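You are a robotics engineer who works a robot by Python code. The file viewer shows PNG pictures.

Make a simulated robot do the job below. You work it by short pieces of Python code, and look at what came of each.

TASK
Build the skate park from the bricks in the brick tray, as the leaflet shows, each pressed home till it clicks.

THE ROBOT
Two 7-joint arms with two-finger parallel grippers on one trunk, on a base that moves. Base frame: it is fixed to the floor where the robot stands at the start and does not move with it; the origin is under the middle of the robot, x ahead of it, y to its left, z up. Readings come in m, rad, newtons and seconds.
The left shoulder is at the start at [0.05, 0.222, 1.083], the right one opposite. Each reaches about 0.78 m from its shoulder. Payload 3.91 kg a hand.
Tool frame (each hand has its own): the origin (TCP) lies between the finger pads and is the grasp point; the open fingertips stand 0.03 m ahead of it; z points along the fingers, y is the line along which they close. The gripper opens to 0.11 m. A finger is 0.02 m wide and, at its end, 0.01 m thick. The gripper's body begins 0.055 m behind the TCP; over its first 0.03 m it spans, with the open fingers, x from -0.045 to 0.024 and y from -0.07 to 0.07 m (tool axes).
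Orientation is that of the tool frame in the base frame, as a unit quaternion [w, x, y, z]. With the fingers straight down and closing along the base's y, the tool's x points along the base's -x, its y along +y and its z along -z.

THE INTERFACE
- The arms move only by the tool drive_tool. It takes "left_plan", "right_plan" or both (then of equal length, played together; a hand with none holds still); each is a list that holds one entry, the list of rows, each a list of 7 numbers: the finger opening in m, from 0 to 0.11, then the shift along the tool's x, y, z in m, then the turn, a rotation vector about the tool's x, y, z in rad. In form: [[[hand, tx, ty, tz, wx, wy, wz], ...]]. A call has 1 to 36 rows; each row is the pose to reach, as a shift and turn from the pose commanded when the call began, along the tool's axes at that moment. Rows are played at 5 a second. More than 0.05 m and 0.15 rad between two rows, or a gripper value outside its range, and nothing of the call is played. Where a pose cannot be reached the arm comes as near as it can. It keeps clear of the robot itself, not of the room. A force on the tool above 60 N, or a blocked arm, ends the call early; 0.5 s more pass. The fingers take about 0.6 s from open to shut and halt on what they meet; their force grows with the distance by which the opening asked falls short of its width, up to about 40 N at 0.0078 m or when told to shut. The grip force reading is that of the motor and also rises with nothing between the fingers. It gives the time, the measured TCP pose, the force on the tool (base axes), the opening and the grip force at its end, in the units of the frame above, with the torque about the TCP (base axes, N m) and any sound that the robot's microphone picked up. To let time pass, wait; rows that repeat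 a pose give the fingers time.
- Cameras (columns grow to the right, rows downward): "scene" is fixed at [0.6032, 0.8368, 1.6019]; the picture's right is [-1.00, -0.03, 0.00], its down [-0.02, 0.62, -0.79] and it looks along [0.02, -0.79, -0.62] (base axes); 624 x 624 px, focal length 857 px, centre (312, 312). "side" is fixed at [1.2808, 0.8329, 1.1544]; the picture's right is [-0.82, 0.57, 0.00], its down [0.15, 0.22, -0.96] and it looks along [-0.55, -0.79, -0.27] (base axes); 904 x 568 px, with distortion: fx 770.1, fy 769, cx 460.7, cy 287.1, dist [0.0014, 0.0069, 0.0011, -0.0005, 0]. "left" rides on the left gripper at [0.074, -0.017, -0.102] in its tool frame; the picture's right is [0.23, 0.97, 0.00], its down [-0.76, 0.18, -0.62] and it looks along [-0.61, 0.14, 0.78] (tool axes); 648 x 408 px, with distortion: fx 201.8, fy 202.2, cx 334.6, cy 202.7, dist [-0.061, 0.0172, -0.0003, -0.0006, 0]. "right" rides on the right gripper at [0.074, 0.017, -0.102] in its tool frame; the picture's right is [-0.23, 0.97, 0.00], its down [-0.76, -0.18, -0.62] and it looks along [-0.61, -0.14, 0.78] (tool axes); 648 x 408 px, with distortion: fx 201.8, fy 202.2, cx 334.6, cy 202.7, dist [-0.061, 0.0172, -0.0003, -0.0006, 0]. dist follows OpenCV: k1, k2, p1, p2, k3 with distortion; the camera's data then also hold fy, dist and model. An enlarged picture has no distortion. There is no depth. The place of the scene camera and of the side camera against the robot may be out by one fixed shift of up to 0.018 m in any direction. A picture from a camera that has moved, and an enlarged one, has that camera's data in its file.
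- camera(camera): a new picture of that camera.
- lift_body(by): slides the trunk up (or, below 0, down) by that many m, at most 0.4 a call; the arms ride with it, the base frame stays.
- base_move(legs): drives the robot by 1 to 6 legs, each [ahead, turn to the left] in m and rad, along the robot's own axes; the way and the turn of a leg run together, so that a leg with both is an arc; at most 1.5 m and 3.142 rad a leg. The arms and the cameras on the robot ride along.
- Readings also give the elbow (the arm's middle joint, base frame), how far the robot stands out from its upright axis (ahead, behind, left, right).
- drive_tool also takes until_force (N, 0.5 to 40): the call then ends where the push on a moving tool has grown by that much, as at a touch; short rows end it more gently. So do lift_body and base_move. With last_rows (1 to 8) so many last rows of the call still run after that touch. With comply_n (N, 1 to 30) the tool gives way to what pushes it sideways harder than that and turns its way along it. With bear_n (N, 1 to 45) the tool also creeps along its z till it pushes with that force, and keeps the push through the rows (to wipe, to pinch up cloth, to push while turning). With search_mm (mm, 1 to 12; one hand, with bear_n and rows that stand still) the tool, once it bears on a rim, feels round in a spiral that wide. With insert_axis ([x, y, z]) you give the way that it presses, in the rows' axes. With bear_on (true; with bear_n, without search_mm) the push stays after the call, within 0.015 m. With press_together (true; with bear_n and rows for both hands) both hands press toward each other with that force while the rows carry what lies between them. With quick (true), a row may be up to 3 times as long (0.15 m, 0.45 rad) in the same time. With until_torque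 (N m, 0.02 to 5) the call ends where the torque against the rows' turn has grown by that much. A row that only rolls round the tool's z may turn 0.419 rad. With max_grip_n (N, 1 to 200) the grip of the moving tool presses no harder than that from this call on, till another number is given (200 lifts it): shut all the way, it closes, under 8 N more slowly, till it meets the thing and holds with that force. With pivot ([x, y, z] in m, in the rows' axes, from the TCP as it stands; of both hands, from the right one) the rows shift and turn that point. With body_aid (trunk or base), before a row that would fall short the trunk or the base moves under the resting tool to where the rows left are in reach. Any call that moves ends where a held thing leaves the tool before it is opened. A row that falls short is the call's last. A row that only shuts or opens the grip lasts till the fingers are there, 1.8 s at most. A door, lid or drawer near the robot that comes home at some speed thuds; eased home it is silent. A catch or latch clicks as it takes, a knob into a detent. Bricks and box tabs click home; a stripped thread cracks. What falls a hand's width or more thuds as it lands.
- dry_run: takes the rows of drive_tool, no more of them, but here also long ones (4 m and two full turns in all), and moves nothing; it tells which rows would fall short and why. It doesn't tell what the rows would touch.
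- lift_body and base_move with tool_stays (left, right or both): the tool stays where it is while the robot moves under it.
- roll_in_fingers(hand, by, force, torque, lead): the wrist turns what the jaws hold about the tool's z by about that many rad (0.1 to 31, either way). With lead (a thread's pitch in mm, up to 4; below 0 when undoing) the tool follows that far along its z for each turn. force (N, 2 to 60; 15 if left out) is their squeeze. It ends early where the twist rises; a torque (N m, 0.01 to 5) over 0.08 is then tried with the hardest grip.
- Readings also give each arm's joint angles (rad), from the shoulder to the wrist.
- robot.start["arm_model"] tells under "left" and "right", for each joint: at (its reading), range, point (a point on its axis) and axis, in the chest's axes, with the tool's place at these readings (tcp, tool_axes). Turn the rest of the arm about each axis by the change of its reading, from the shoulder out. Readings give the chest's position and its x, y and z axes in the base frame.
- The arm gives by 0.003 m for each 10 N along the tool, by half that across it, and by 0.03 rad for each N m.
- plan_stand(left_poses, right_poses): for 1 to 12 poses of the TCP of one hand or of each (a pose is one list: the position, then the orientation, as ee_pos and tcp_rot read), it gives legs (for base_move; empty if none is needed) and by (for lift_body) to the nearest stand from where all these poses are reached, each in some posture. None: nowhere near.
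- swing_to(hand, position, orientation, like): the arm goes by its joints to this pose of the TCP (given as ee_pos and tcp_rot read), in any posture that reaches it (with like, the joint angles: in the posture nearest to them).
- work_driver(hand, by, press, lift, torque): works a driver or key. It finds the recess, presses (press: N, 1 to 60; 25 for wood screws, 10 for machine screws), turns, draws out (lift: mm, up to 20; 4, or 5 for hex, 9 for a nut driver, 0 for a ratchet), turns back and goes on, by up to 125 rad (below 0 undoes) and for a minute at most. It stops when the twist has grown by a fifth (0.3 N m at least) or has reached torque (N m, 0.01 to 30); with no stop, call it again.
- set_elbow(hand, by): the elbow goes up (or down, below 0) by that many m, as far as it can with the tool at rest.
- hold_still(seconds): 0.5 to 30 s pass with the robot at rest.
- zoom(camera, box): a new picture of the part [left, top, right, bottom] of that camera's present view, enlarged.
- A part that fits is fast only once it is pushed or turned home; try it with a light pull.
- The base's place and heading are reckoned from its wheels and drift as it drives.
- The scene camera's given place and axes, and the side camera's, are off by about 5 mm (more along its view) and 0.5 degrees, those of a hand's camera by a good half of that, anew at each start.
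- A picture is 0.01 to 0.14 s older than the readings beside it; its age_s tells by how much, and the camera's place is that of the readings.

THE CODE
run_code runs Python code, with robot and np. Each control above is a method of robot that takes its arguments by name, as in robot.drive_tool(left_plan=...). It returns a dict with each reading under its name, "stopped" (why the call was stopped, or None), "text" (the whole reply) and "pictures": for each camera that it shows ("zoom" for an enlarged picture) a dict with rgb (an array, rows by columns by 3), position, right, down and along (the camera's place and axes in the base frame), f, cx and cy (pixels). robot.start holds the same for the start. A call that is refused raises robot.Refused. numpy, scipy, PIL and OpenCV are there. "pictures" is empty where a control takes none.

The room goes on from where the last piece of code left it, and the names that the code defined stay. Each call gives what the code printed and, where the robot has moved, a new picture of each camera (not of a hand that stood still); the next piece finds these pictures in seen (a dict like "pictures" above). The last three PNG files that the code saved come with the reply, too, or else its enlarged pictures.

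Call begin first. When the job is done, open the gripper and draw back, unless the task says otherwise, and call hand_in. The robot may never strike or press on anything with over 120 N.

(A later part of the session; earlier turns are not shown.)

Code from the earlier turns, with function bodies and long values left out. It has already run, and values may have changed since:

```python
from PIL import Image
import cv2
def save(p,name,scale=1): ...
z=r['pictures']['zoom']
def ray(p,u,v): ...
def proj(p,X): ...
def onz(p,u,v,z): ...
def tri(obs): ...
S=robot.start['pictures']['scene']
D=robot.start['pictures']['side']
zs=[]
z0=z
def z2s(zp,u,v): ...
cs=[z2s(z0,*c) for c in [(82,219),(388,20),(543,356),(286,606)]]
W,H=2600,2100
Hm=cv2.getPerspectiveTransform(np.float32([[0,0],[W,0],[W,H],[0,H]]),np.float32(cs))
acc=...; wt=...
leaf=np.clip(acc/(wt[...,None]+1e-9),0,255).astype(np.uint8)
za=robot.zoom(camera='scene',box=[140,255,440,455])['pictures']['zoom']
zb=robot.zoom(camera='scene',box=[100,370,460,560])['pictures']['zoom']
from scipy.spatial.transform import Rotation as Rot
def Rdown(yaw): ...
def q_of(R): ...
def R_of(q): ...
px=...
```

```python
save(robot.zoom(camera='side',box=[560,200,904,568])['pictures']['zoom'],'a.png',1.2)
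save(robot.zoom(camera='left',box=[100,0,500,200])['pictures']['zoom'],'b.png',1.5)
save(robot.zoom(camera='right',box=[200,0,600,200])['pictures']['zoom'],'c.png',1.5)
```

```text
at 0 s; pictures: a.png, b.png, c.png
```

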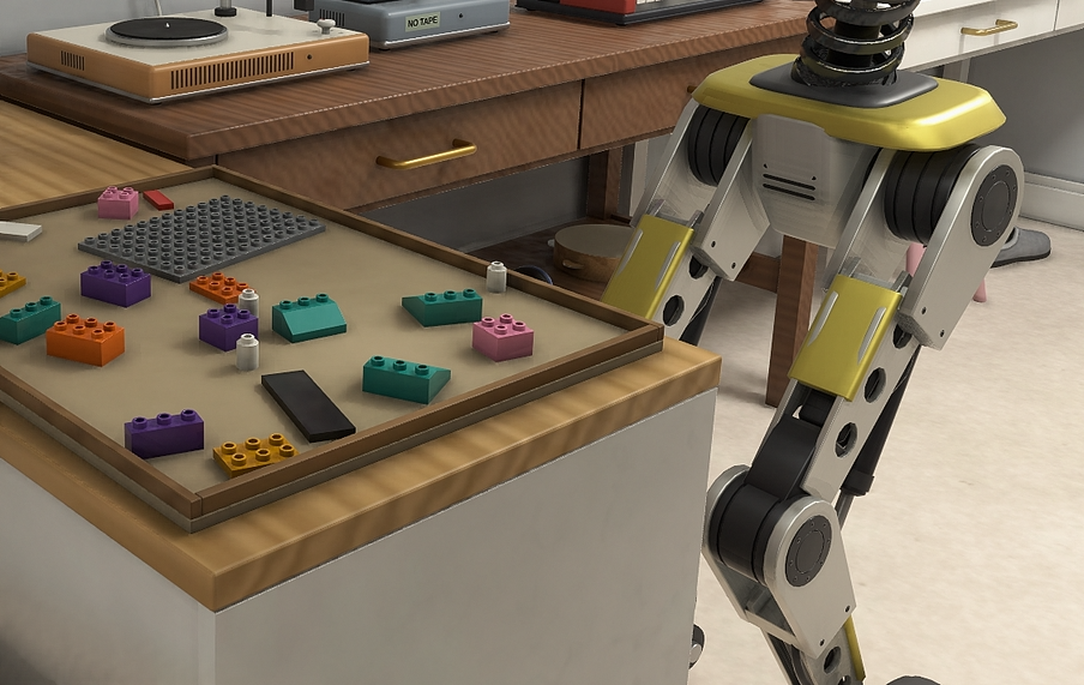

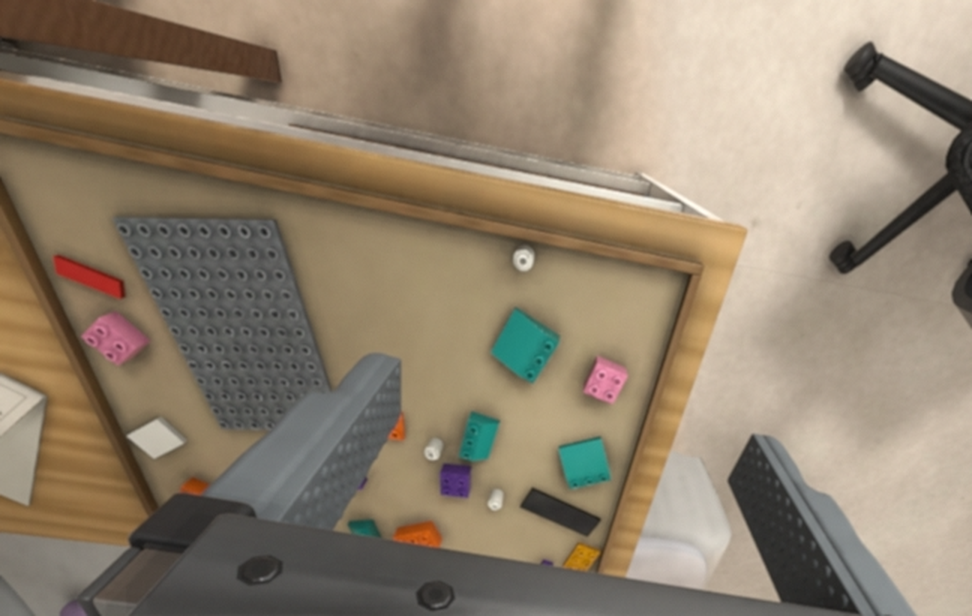

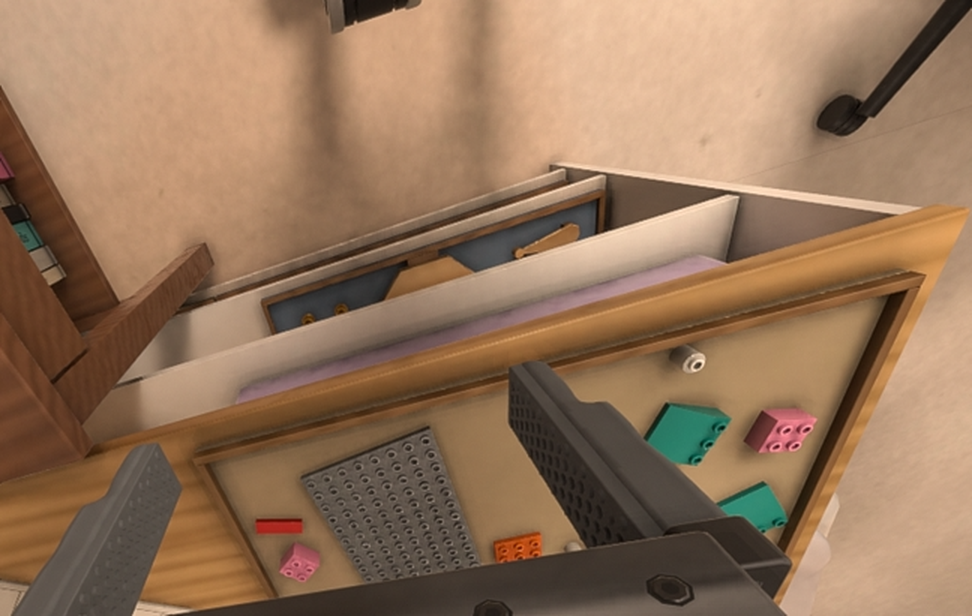

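```python
import time
for n,a,b in [('knee L cap',(603,523),(776,496)),('table FL',(496,577),(727,393)),('table BL',(87,587),(454,513)),('desk corner',(432,236),(441,272))]:
    print(n,tri([(S,*a),(D,*b)]))
print('table front',onz(S,426,255,0.725),onz(S,397,128,0.725))
Lc=robot.start['pictures']['left']
for uv in [(452,20),(449,98),(497,58),(540,150)]: print('chair',onz(Lc,*uv,0.05))
AM=robot.start['arm_model']
def fk(arm,q,jac=False):
    m=AM[arm];R=np.eye(3);t=np.zeros(3);ax=[];pt=[]
    for i in range(7):
        a=np.array(m['axis'][i]);a=a/np.linalg.norm(a);p=np.array(m['point'][i])
        ax.append(R@a);pt.append(R@p+t)
        Ri=Rot.from_rotvec(a*(q[i]-m['at'][i])).as_matrix()
        t=t+R@(p-Ri@p);R=R@Ri
    P=R@np.array(m['tcp'])+t;RR=R@np.array(m['tool_axes']).T
    if jac:
        J=np.array([np.r_[np.cross(ax[i],P-pt[i]),ax[i]] for i in range(7)]).T
        return P,RR,J,pt
    return P,RR
def ik(arm,P,R,q0,iters=60,mar=0.03):
    rg=np.array(AM[arm]['range']);q=np.array(q0,float)
    for it in range(iters):
        p,r,J,pt=fk(arm,q,True)
        e=np.r_[P-p,0.3*Rot.from_matrix(R@r.T).as_rotvec()];J=J.copy();J[3:]*=0.3
        if np.linalg.norm(e)<2e-4: break
        dq=J.T@np.linalg.solve(J@J.T+1e-4*np.eye(6),e)
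        n=np.abs(dq).max()
        if n>0.4:dq*=0.4/n
        q=np.clip(q+dq,rg[:,0]+mar,rg[:,1]-mar)
    return q,np.linalg.norm(e),pt[3]
m=AM['right'];p=np.array(m['point']);print(np.linalg.norm(p[3]-p[1]),np.linalg.norm(p[5]-p[3]))
P0={k:onz(S,u,v,0.732+h) for k,(u,v,h) in px.items()}
r=robot.plan_stand(right_poses=[[P0[k][0],P0[k][1],0.765]+q_of(Rdown(0)) for k in ['red1','r1','pur13','yel2','plate','red2']]);print(r['text'])
r=robot.plan_stand(right_poses=[[P0[k][0],P0[k][1],0.765]+q_of(Rdown(0)) for k in ['red1','plate','red2']]);print(r['text'])
r=robot.plan_stand(right_poses=[[P0[k][0],P0[k][1],0.765]+q_of(Rdown(0)) for k in ['pur13','yel2','plate']]);print(r['text'])
```

```text
knee L cap (array([0.18997768, 0.10416196, 0.52393837]), [array([11.4, 67.9]), array([-39. , -46.1])])
table FL (array([0.40280642, 0.22311233, 0.72374294]), [array([-0.4, -1.4]), array([1. , 0.7])])
table BL (array([0.88637636, 0.25077005, 0.71974252]), [array([0.1, 0.3]), array([-0.3, -0.3])])
desk corner (array([ 0.42720165, -0.46793676,  0.75651621]), [array([-0.8, -1.7]), array([1.1, 1.1])])
table front [ 0.43540258 -0.44826442  0.725     ] [ 0.46320708 -0.95702397  0.725     ]
chair [0.17633483 0.53894728 0.05      ]
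chair [0.4498358  0.69326596 0.05      ]
chair [0.24189177 0.81867947 0.05      ]
chair [0.56374921 1.40438899 0.05      ]
0.29828705972602965 0.2886477091542561
legs: None
by: None
legs: [[0.0, -1.25], [0.2372, 0.0], [0.0, 2.297]]
by: -0.1
legs: [[0.0, 1.107], [0.1677, 0.0], [0.0, -0.059]]
by: -0.1
at 0 s; pictures: scene, side
```

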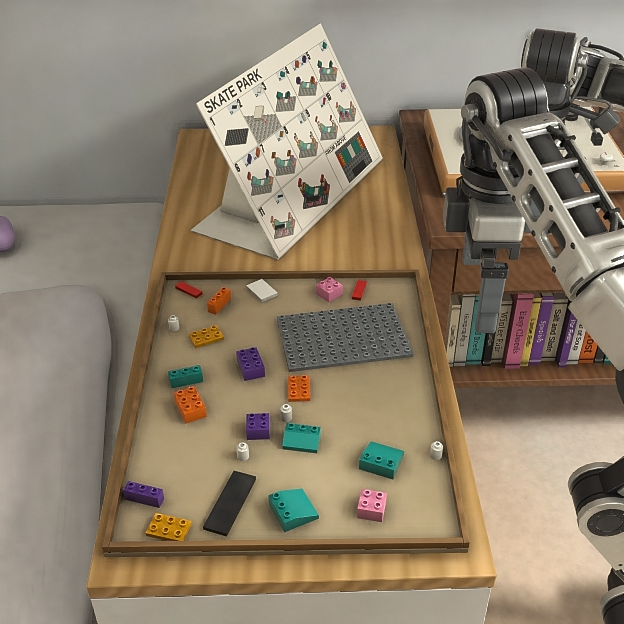

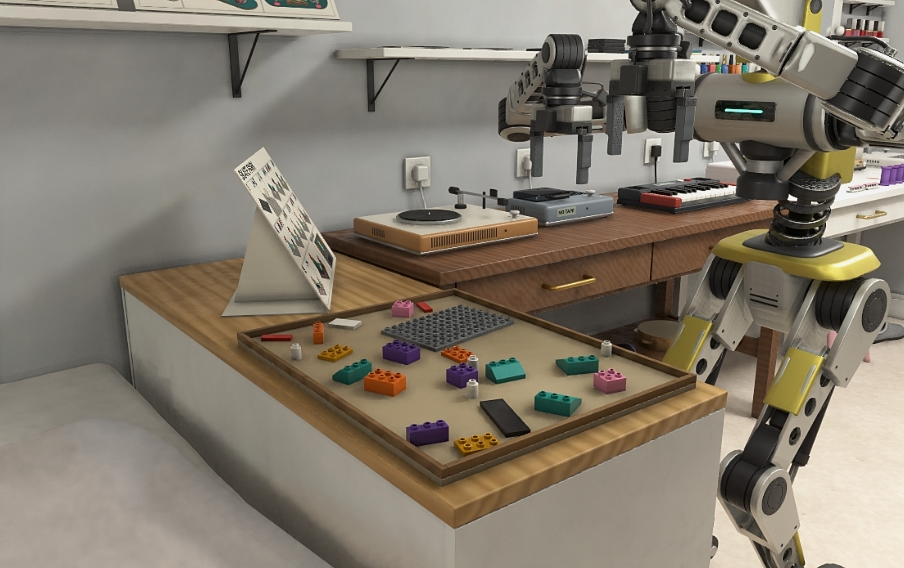

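```python
rng=np.random.default_rng(0)
def to_chest(stand,P,R):
    x,y,h,zc=stand;Rz=Rot.from_euler('z',h).as_matrix()
    return Rz.T@(np.array(P)-[x,y,zc]),Rz.T@R
def sols(stand,P,R,n=8,arm='right'):
    Pc,Rc=to_chest(stand,P,R);rg=np.array(AM[arm]['range']);out=[]
    for k in range(n):
        q0=np.array(AM[arm]['at']) if k==0 else rg[:,0]+rng.random(7)*(rg[:,1]-rg[:,0])
        q,e,el=ik(arm,Pc,Rc,q0,40)
        if e<1e-3:
            out.append((q,Rot.from_euler('z',stand[2]).apply(el)+[stand[0],stand[1],stand[3]]))
    return out
tests={k:P0[k][:2] for k in ['red1','r1','pur13','yel2','r4','red2','s3a']}
tests['plN']=np.array([0.50,-0.24]);tests['plF']=np.array([0.68,-0.21])
for stand in [(0.11,-0.06,1.05,1.083),(0.13,-0.07,1.22,1.083),(0.13,-0.07,1.22,1.16)]:
    print(stand)
    for k,xy in tests.items():
        s=sols(stand,[*xy,0.765],Rdown(0))
        print('  ',k,len(s),(np.round(s[0][0],2),np.round(s[0][1],2)) if s else '')
```

```text
(0.11, -0.06, 1.05, 1.083)
   red1 1 (array([ 1.41,  1.1 ,  2.23,  0.66, -1.95, -1.2 , -0.67]), array([ 0.62, -0.16,  1.05]))
   r1 4 (array([ 0.92,  1.57, -1.53,  0.85, -1.14,  1.13, -2.91]), array([ 0.59, -0.26,  1.07]))
   pur13 5 (array([ 1.21,  0.72, -1.04,  0.34, -1.92,  1.41, -2.51]), array([ 0.6 , -0.03,  1.01]))
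   yel2 3 (array([ 1.16,  0.72, -1.04,  0.57, -1.94,  1.44, -2.3 ]), array([ 0.6 , -0.03,  1.  ]))
   r4 2 (array([ 0.73,  1.27, -1.25,  2.4 , -2.09,  1.42, -0.96]), array([ 0.61, -0.2 ,  1.01]))
   red2 4 (array([ 1.08,  2.49, -2.09,  2.09, -1.59,  0.67, -2.59]), array([ 0.4 , -0.4 ,  1.18]))
   s3a 3 (array([ 0.75,  1.34, -1.17,  2.19, -1.95,  1.35, -1.24]), array([ 0.61, -0.21,  1.03]))
   plN 6 (array([ 0.89,  2.37, -2.07,  2.43, -2.1 ,  0.58, -1.88]), array([ 0.44, -0.38,  1.2 ]))
   plF 7 (array([ 0.91,  2.04, -1.7 ,  1.85, -1.45,  0.81, -2.35]), array([ 0.52, -0.35,  1.15]))
(0.13, -0.07, 1.22, 1.083)
   red1 3 (array([ 1.18,  1.88, -2.21,  0.83,  2.46, -0.99, -0.15]), array([ 0.6 , -0.27,  1.1 ]))
   r1 6 (array([ 1.21,  1.85, -1.96,  1.04, -1.04,  1.01, -2.91]), array([ 0.61, -0.26,  1.1 ]))
   pur13 5 (array([ 0.95,  1.15, -1.04,  0.88, -1.73,  1.38, -2.25]), array([ 0.64, -0.08,  1.01]))
   yel2 4 (array([ 0.96,  1.09, -1.03,  0.98, -1.79,  1.41, -2.09]), array([ 0.64, -0.06,  1.  ]))
   r4 0 
   red2 2 (array([ 1.67,  1.11,  1.99,  2.09, -1.34, -1.11, -2.03]), array([ 0.65, -0.09,  1.09]))
   s3a 6 (array([ 0.68,  1.57, -1.23,  2.33, -1.97,  1.18, -1.08]), array([ 0.64, -0.18,  1.07]))
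   plN 3 (array([0.87, 0.41, 2.32, 2.44, 2.29, 1.81, 1.35]), array([0.55, 0.04, 0.9 ]))
   plF 4 (array([ 1.05,  2.28, -1.94,  1.93, -1.47,  0.74, -2.38]), array([ 0.52, -0.33,  1.17]))
(0.13, -0.07, 1.22, 1.16)
   red1 4 (array([ 2.59,  2.15, -2.1 ,  0.55,  0.99, -1.35, -0.17]), array([ 0.57, -0.25,  1.03]))
   r1 5 (array([ 0.65,  0.81,  1.92,  0.83, -0.88, -1.45, -0.58]), array([ 0.61, -0.07,  1.  ]))
   pur13 3 (array([ 0.89,  1.  , -1.1 ,  0.61, -1.68,  1.22, -2.37]), array([ 0.63, -0.05,  1.06]))
   yel2 5 (array([ 0.89,  0.96, -1.08,  0.75, -1.77,  1.24, -2.19]), array([ 0.63, -0.04,  1.05]))
   r4 4 (array([ 0.51,  1.3 , -1.38,  2.32, -2.37,  1.18, -0.77]), array([ 0.64, -0.15,  1.08]))
   red2 3 (array([0.55, 0.49, 2.45, 1.93, 2.43, 1.7 , 1.59]), array([ 0.54, -0.04,  0.93]))
   s3a 5 (array([ 0.56,  1.42, -1.33,  2.15, -2.16,  1.05, -1.04]), array([ 0.64, -0.16,  1.11]))
   plN 4 (array([ 2.94,  1.35,  1.42,  2.26, -0.7 , -0.57, -2.91]), array([ 0.63, -0.19,  1.21]))
   plF 5 (array([ 0.87,  1.99, -2.09,  1.78, -1.39,  0.39, -2.34]), array([ 0.59, -0.28,  1.22]))
at 0 s; pictures: none, as the robot has not moved
```

```python
last=dict(robot.start)
def upd(r):
    global last
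    if 'right_ee_pos' in r: last={**last,**r}
    return r
def pose(arm='right'): return np.array(last[arm+'_ee_pos'],float),R_of(last[arm+'_tcp_rot'])
GR={'left':0.11,'right':0.11}
def rows_to(arm,P,R,g,step=0.03,rstep=0.12,hold=1,minn=1):
    p,r=pose(arm)
    if P is None:P=p
    if R is None:R=r
    d=r.T@(np.array(P)-p);w=Rot.from_matrix(r.T@R).as_rotvec()
    n=int(max(minn,np.ceil(np.linalg.norm(d)/step),np.ceil(np.linalg.norm(w)/rstep)))
    n=min(n,36-hold)
    rows=[[g,*(d*k/n),*(w*k/n)] for k in range(1,n+1)]
    rows+= [rows[-1]]*hold
    return [[float(x) for x in row] for row in rows]
def move(P=None,R=None,g=None,arm='right',step=0.03,rstep=0.12,hold=1,minn=1,**kw):
    if g is None:g=GR[arm]
    GR[arm]=g
    r=upd(robot.drive_tool(**{arm+'_plan':[rows_to(arm,P,R,g,step,rstep,hold,minn)]},**kw))
    if r['stopped']: print('STOP:',r['stopped'])
    return r
def st(arm='right'):
    p,r=pose(arm)
    print(arm,'p',p,'yaw',round(np.degrees(np.arctan2(-r[1,0],-r[0,0])),1),'tilt',np.round(np.degrees(r[:2,2]),2),'F',last[arm+'_ft_force'],'w',last[arm+'_grip_width'],last[arm+'_grasp_force'],'q',last[arm+'_joint angles'],'el',last[arm+'_elbow'])
r=upd(robot.lift_body(by=0.13));print(r['text'])
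p,R=pose('left')
r=move([0.28,0.22,p[2]-0.08],R,g=0.02,arm='left');print(r['text'])
```

```text
t: 2.1
left_ee_pos: [0.457, 0.0935, 1.1895]
left_tcp_rot: [0.0, 0.0, 1.0, 0.0]
left_ft_force: [0.2, -0.1, 0.3]
left_ft_torque: [-0.03, 0.01, 0.02]
left_grip_width: 0.11
left_grasp_force: 0.1
left_joint angles: [1.695, 0.4, -1.187, 1.491, 1.66, -2.009, 1.134]
left_elbow: [0.3292, 0.3203, 1.2537]
right_ee_pos: [0.3482, -0.2044, 1.1188]
right_tcp_rot: [0.0, -0.001, 1.0, 0.001]
right_ft_force: [-0.8, -0.3, 0.0]
right_ft_torque: [-0.03, -0.01, -0.02]
right_grip_width: 0.1098
right_grasp_force: 0.0
right_joint angles: [1.36, 0.895, -0.965, 2.152, -1.435, 2.011, -1.894]
right_elbow: [0.2464, -0.445, 1.1844]
trunk travel left (down, up): [-0.455, 0.027]
robot x, y, heading: [0.0012, 0.0015, 0.001]
stands out: [0.502, 0.293, 0.391, 0.513]
chest position: [-0.0002, 0.0009, 1.2128]
chest axes: [[1.0, 0.0, -0.0002], [0.0, 1.0, 0.0], [0.0002, 0.0, 1.0]]
t: 4.3
left_ee_pos: [0.2782, 0.2195, 1.1137]
left_tcp_rot: [-0.001, 0.0, 1.0, 0.001]
left_ft_force: [-0.4, 0.7, -0.8]
left_ft_torque: [0.0, -0.01, -0.02]
left_grip_width: 0.02
left_grasp_force: 0.1
left_joint angles: [1.751, 1.157, -1.363, 2.421, 1.904, -1.759, 1.302]
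left_elbow: [0.1838, 0.4882, 1.2433]
right_ee_pos: [0.3473, -0.2054, 1.1177]
right_tcp_rot: [0.0, -0.001, 1.0, 0.001]
right_ft_force: [0.1, 0.1, 0.4]
right_ft_torque: [0.0, 0.0, 0.0]
right_grip_width: 0.1098
right_grasp_force: 0.1
right_joint angles: [1.363, 0.894, -0.963, 2.15, -1.431, 2.012, -1.894]
right_elbow: [0.2464, -0.445, 1.1844]
left joints allow a turn about the tool's z of: [4.363, -1.745]
trunk travel left (down, up): [-0.455, 0.027]
robot x, y, heading: [0.0012, 0.0015, 0.001]
stands out: [0.393, 0.293, 0.546, 0.513]
chest position: [0.0008, -0.001, 1.2131]
chest axes: [[1.0, -0.0001, -0.0002], [0.0001, 1.0, 0.0002], [0.0002, -0.0002, 1.0]]
at 4 s; pictures: scene, right, left, side
```

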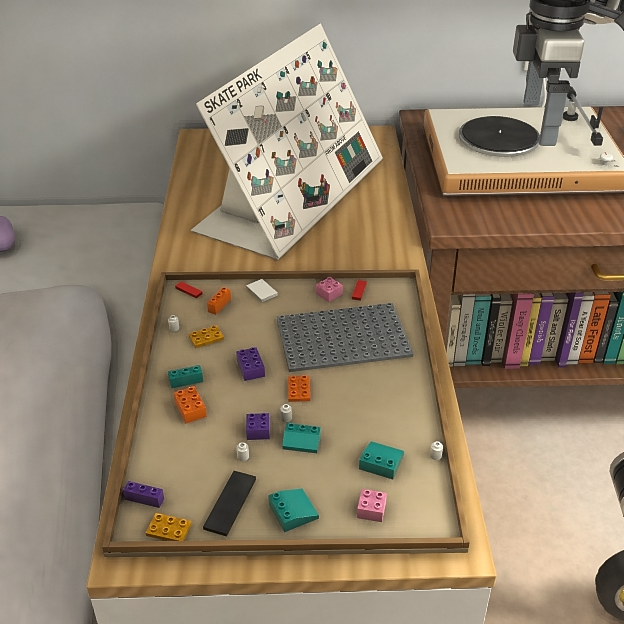

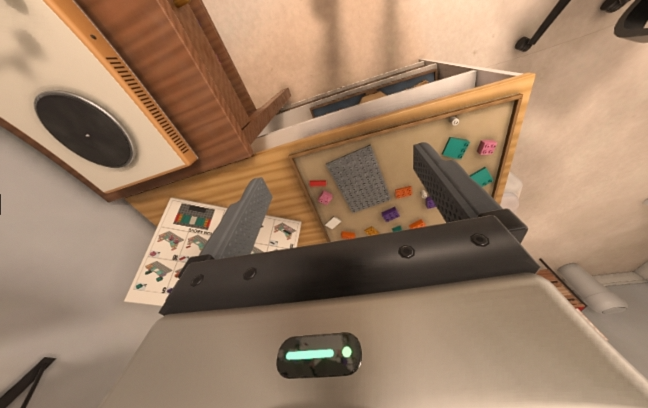

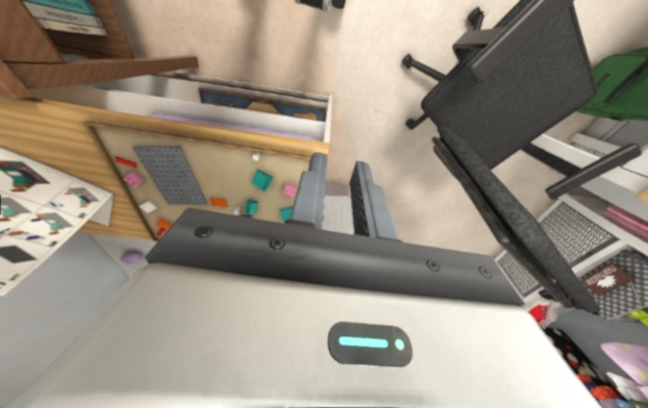

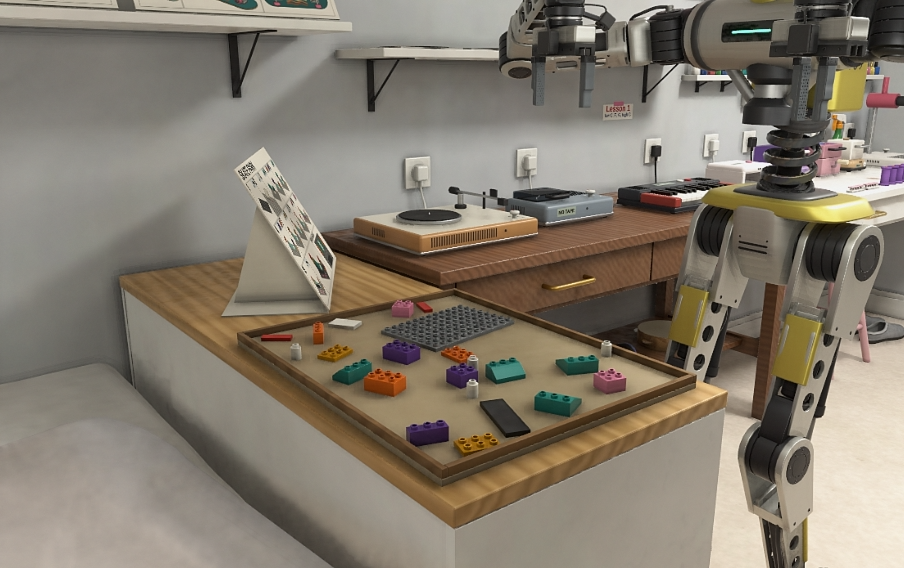

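```python
print(onz(S,597,585,0.08))
r=upd(robot.base_move(legs=[[0,-0.5],[0.136,0],[0,1.64]]));print(r['text'])
```

```text
[ 0.05167761 -0.2106449   0.08      ]
t: 11.0
left_ee_pos: [0.0292, 0.2759, 1.1101]
left_tcp_rot: [-0.001, -0.549, 0.836, 0.0]
left_ft_force: [0.6, -0.1, -0.2]
left_ft_torque: [0.02, 0.0, 0.0]
left_grip_width: 0.02
left_grasp_force: 0.0
left_joint angles: [1.749, 1.155, -1.363, 2.419, 1.902, -1.759, 1.302]
left_elbow: [-0.2532, 0.2942, 1.2436]
right_ee_pos: [0.4456, 0.1703, 1.1184]
right_tcp_rot: [-0.001, -0.549, 0.836, 0.0]
right_ft_force: [-0.9, -0.2, 0.0]
right_ft_torque: [0.02, -0.05, 0.04]
right_grip_width: 0.1098
right_grasp_force: 0.0
right_joint angles: [1.363, 0.894, -0.963, 2.154, -1.431, 2.012, -1.89]
right_elbow: [0.6274, -0.0157, 1.1835]
trunk travel left (down, up): [-0.455, 0.027]
robot x, y, heading: [0.1201, -0.0641, 1.158]
stands out: [0.392, 0.293, 0.546, 0.513]
chest position: [0.1208, -0.0664, 1.213]
chest axes: [[0.3987, 0.9171, 0.0001], [-0.9171, 0.3987, 0.0001], [0.0, -0.0001, 1.0]]
at 11 s; pictures: scene, right, left, side
```

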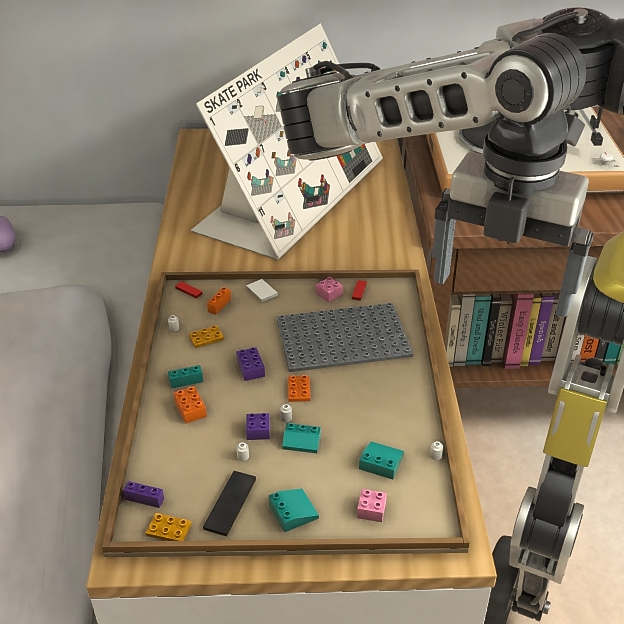

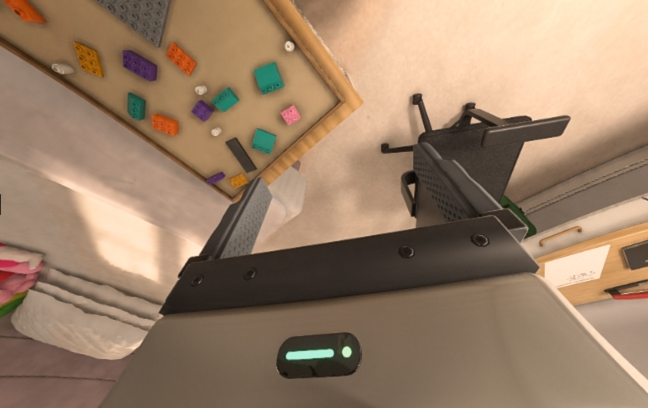

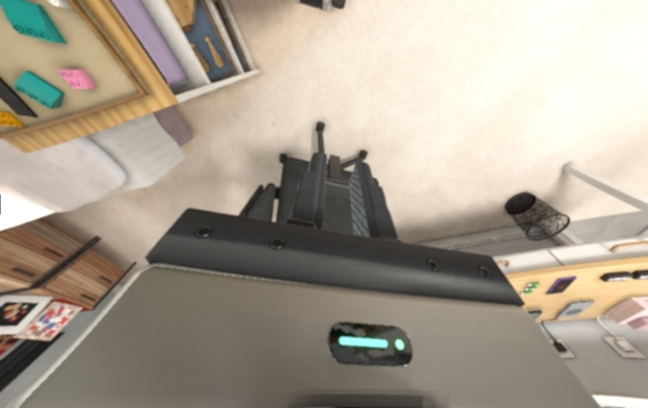

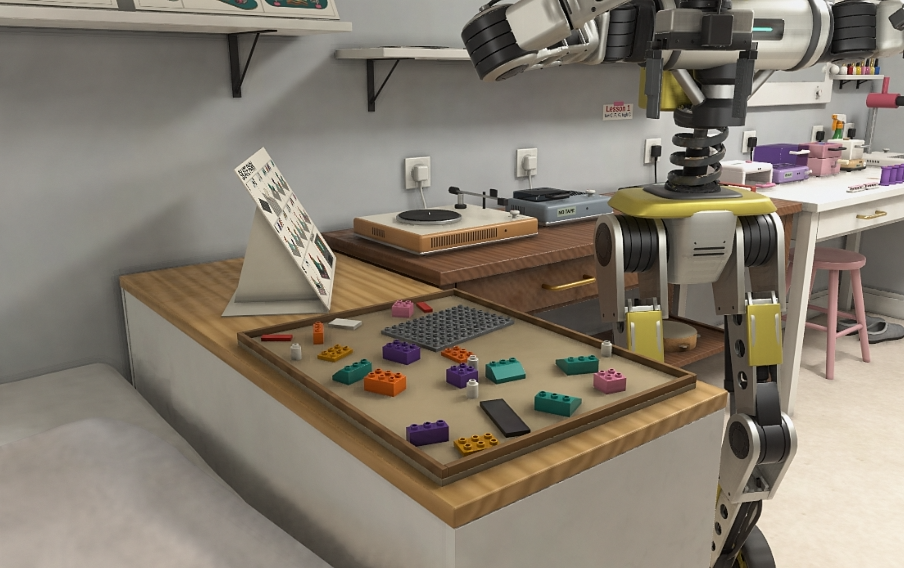

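```python
r=upd(robot.lift_body(by=-0.10));print(r['stopped'],r['chest position'])
rows=rows_to('right',[0.60,-0.15,0.92],Rdown(np.radians(100)),0.11)
print(robot.dry_run(right_plan=[rows])['text'])
r=move([0.60,-0.15,0.92],Rdown(np.radians(100)));print(r['text'])
```

```text
None [0.1213, -0.0666, 1.1116]
right hand would fall short: row 8, 9, 10, 11, 12, 13, 14 (row 8: joint 4 at its end (1 is at the shoulder); short by 0.02 m and 0.035 rad; another posture of the arm reaches the last pose; with body_aid the robot looks for a place from which the rows are in reach)
t: 15.4
left_ee_pos: [0.031, 0.2759, 1.0117]
left_tcp_rot: [-0.001, -0.549, 0.836, 0.0]
left_ft_force: [-0.1, 0.4, -0.3]
left_ft_torque: [-0.01, -0.02, 0.02]
left_grip_width: 0.02
left_grasp_force: 0.0
left_joint angles: [1.763, 1.15, -1.356, 2.41, 1.918, -1.768, 1.304]
left_elbow: [-0.2514, 0.3005, 1.1375]
right_ee_pos: [0.548, -0.0337, 0.9557]
right_tcp_rot: [0.0, -0.693, 0.721, 0.001]
right_ft_force: [0.7, 0.6, 0.5]
right_ft_torque: [-0.01, 0.01, -0.02]
right_grip_width: 0.1098
right_grasp_force: 0.0
right_joint angles: [1.602, 2.012, -1.412, 2.506, -1.424, 1.693, -3.009]
right_elbow: [0.5566, -0.3222, 1.1082]
right hand out of reach, approached as far as the arm can: row 9 (row 9: joint 4, 7 at its end (1 is at the shoulder); short by 0.018 m and 0.035 rad)
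right joints allow a turn about the tool's z of: [5.934, 0.0]
trunk travel left (down, up): [-0.355, 0.127]
robot x, y, heading: [0.1201, -0.0641, 1.158]
stands out: [0.323, 0.293, 0.546, 0.562]
chest position: [0.12, -0.0663, 1.1093]
chest axes: [[0.3987, 0.9171, 0.0], [-0.9171, 0.3987, 0.0], [0.0, 0.0, 1.0]]
at 15 s; pictures: scene, right, left, side
```

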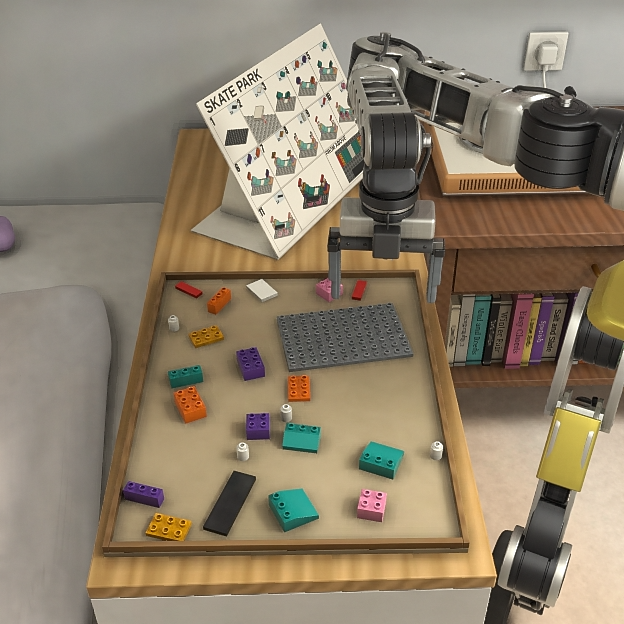

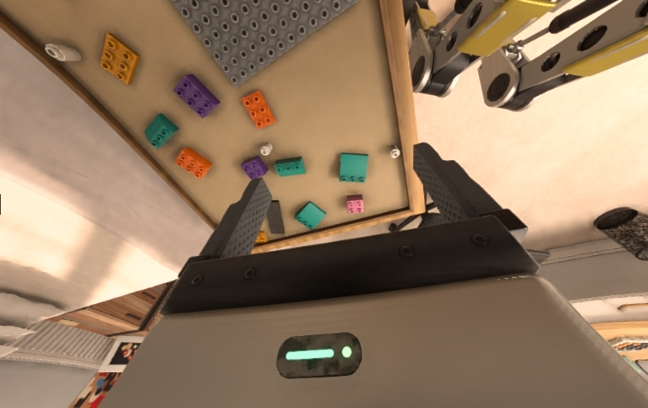

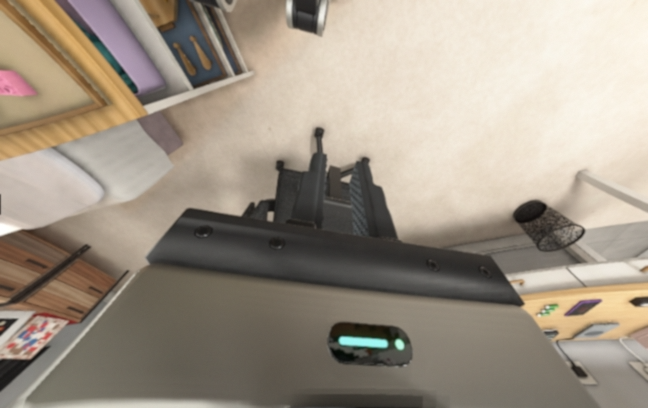

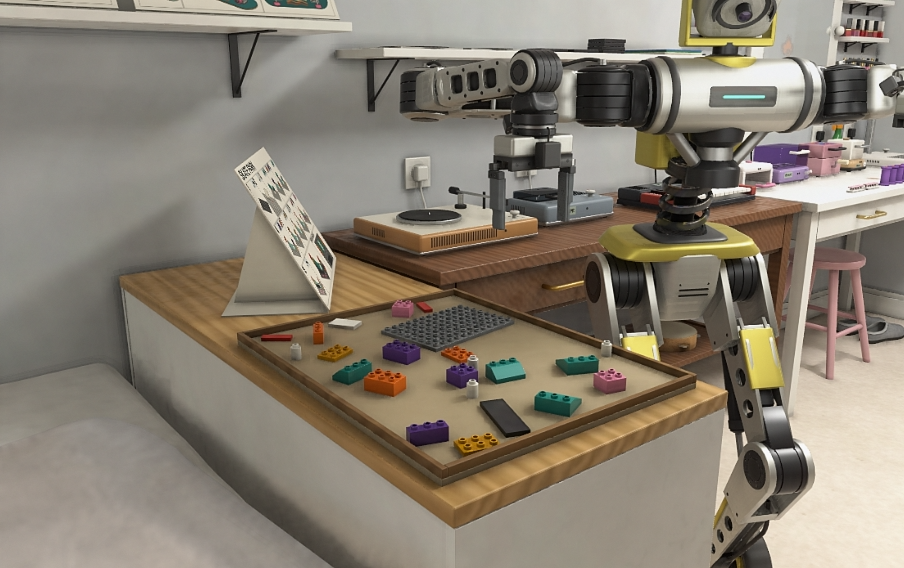

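```python
def yaw_of(R): return np.arctan2(-R[1,0],-R[0,0])
r=move([0.60,-0.06,0.90],Rdown(np.radians(20)));st()
r=move([0.60,-0.18,0.82],Rdown(np.radians(10)));st()
def zoom(cam,box): return robot.zoom(camera=cam,box=[float(b) for b in box])['pictures']['zoom']
zh=zoom('right',[260,90,410,240]);print({k:(v if k!='rgb' else v.shape) for k,v in zh.items()})
save(zh,'a.png',1.5)
zz=zoom('scene',[270,290,374,394]);save(zz,'b.png',1.5)
print(robot.camera(camera='right')['text'])
```

```text
right p [ 0.5995 -0.0626  0.899 ] yaw 19.9 tilt [-0.11 -0.02] F [-0.1, -0.4, -0.1] w 0.1098 0.0 q [1.506, 2.121, -1.59, 2.36, -1.597, 1.496, -2.089] el [0.532, -0.3384, 1.1138]
right p [ 0.6009 -0.1791  0.8206] yaw 10.2 tilt [ 0.24 -0.09] F [0.3, 0.0, 0.0] w 0.1098 0.0 q [1.393, 2.456, -1.908, 2.281, -1.77, 1.141, -2.313] el [0.4424, -0.3887, 1.1322]
{'position': array([ 0.5241, -0.1765,  0.9222]), 'right': array([5.240e-02, 9.987e-01, 7.000e-04]), 'down': array([ 0.7804, -0.0414,  0.6239]), 'along': array([ 0.623 , -0.0322, -0.7816]), 'f': 541.4, 'cx': 322.5, 'cy': 309.4, 'age_s': 0.027, 'rgb': (411, 648, 3)}
taken
at 19 s; pictures: scene, right, side, a.png, b.png
```

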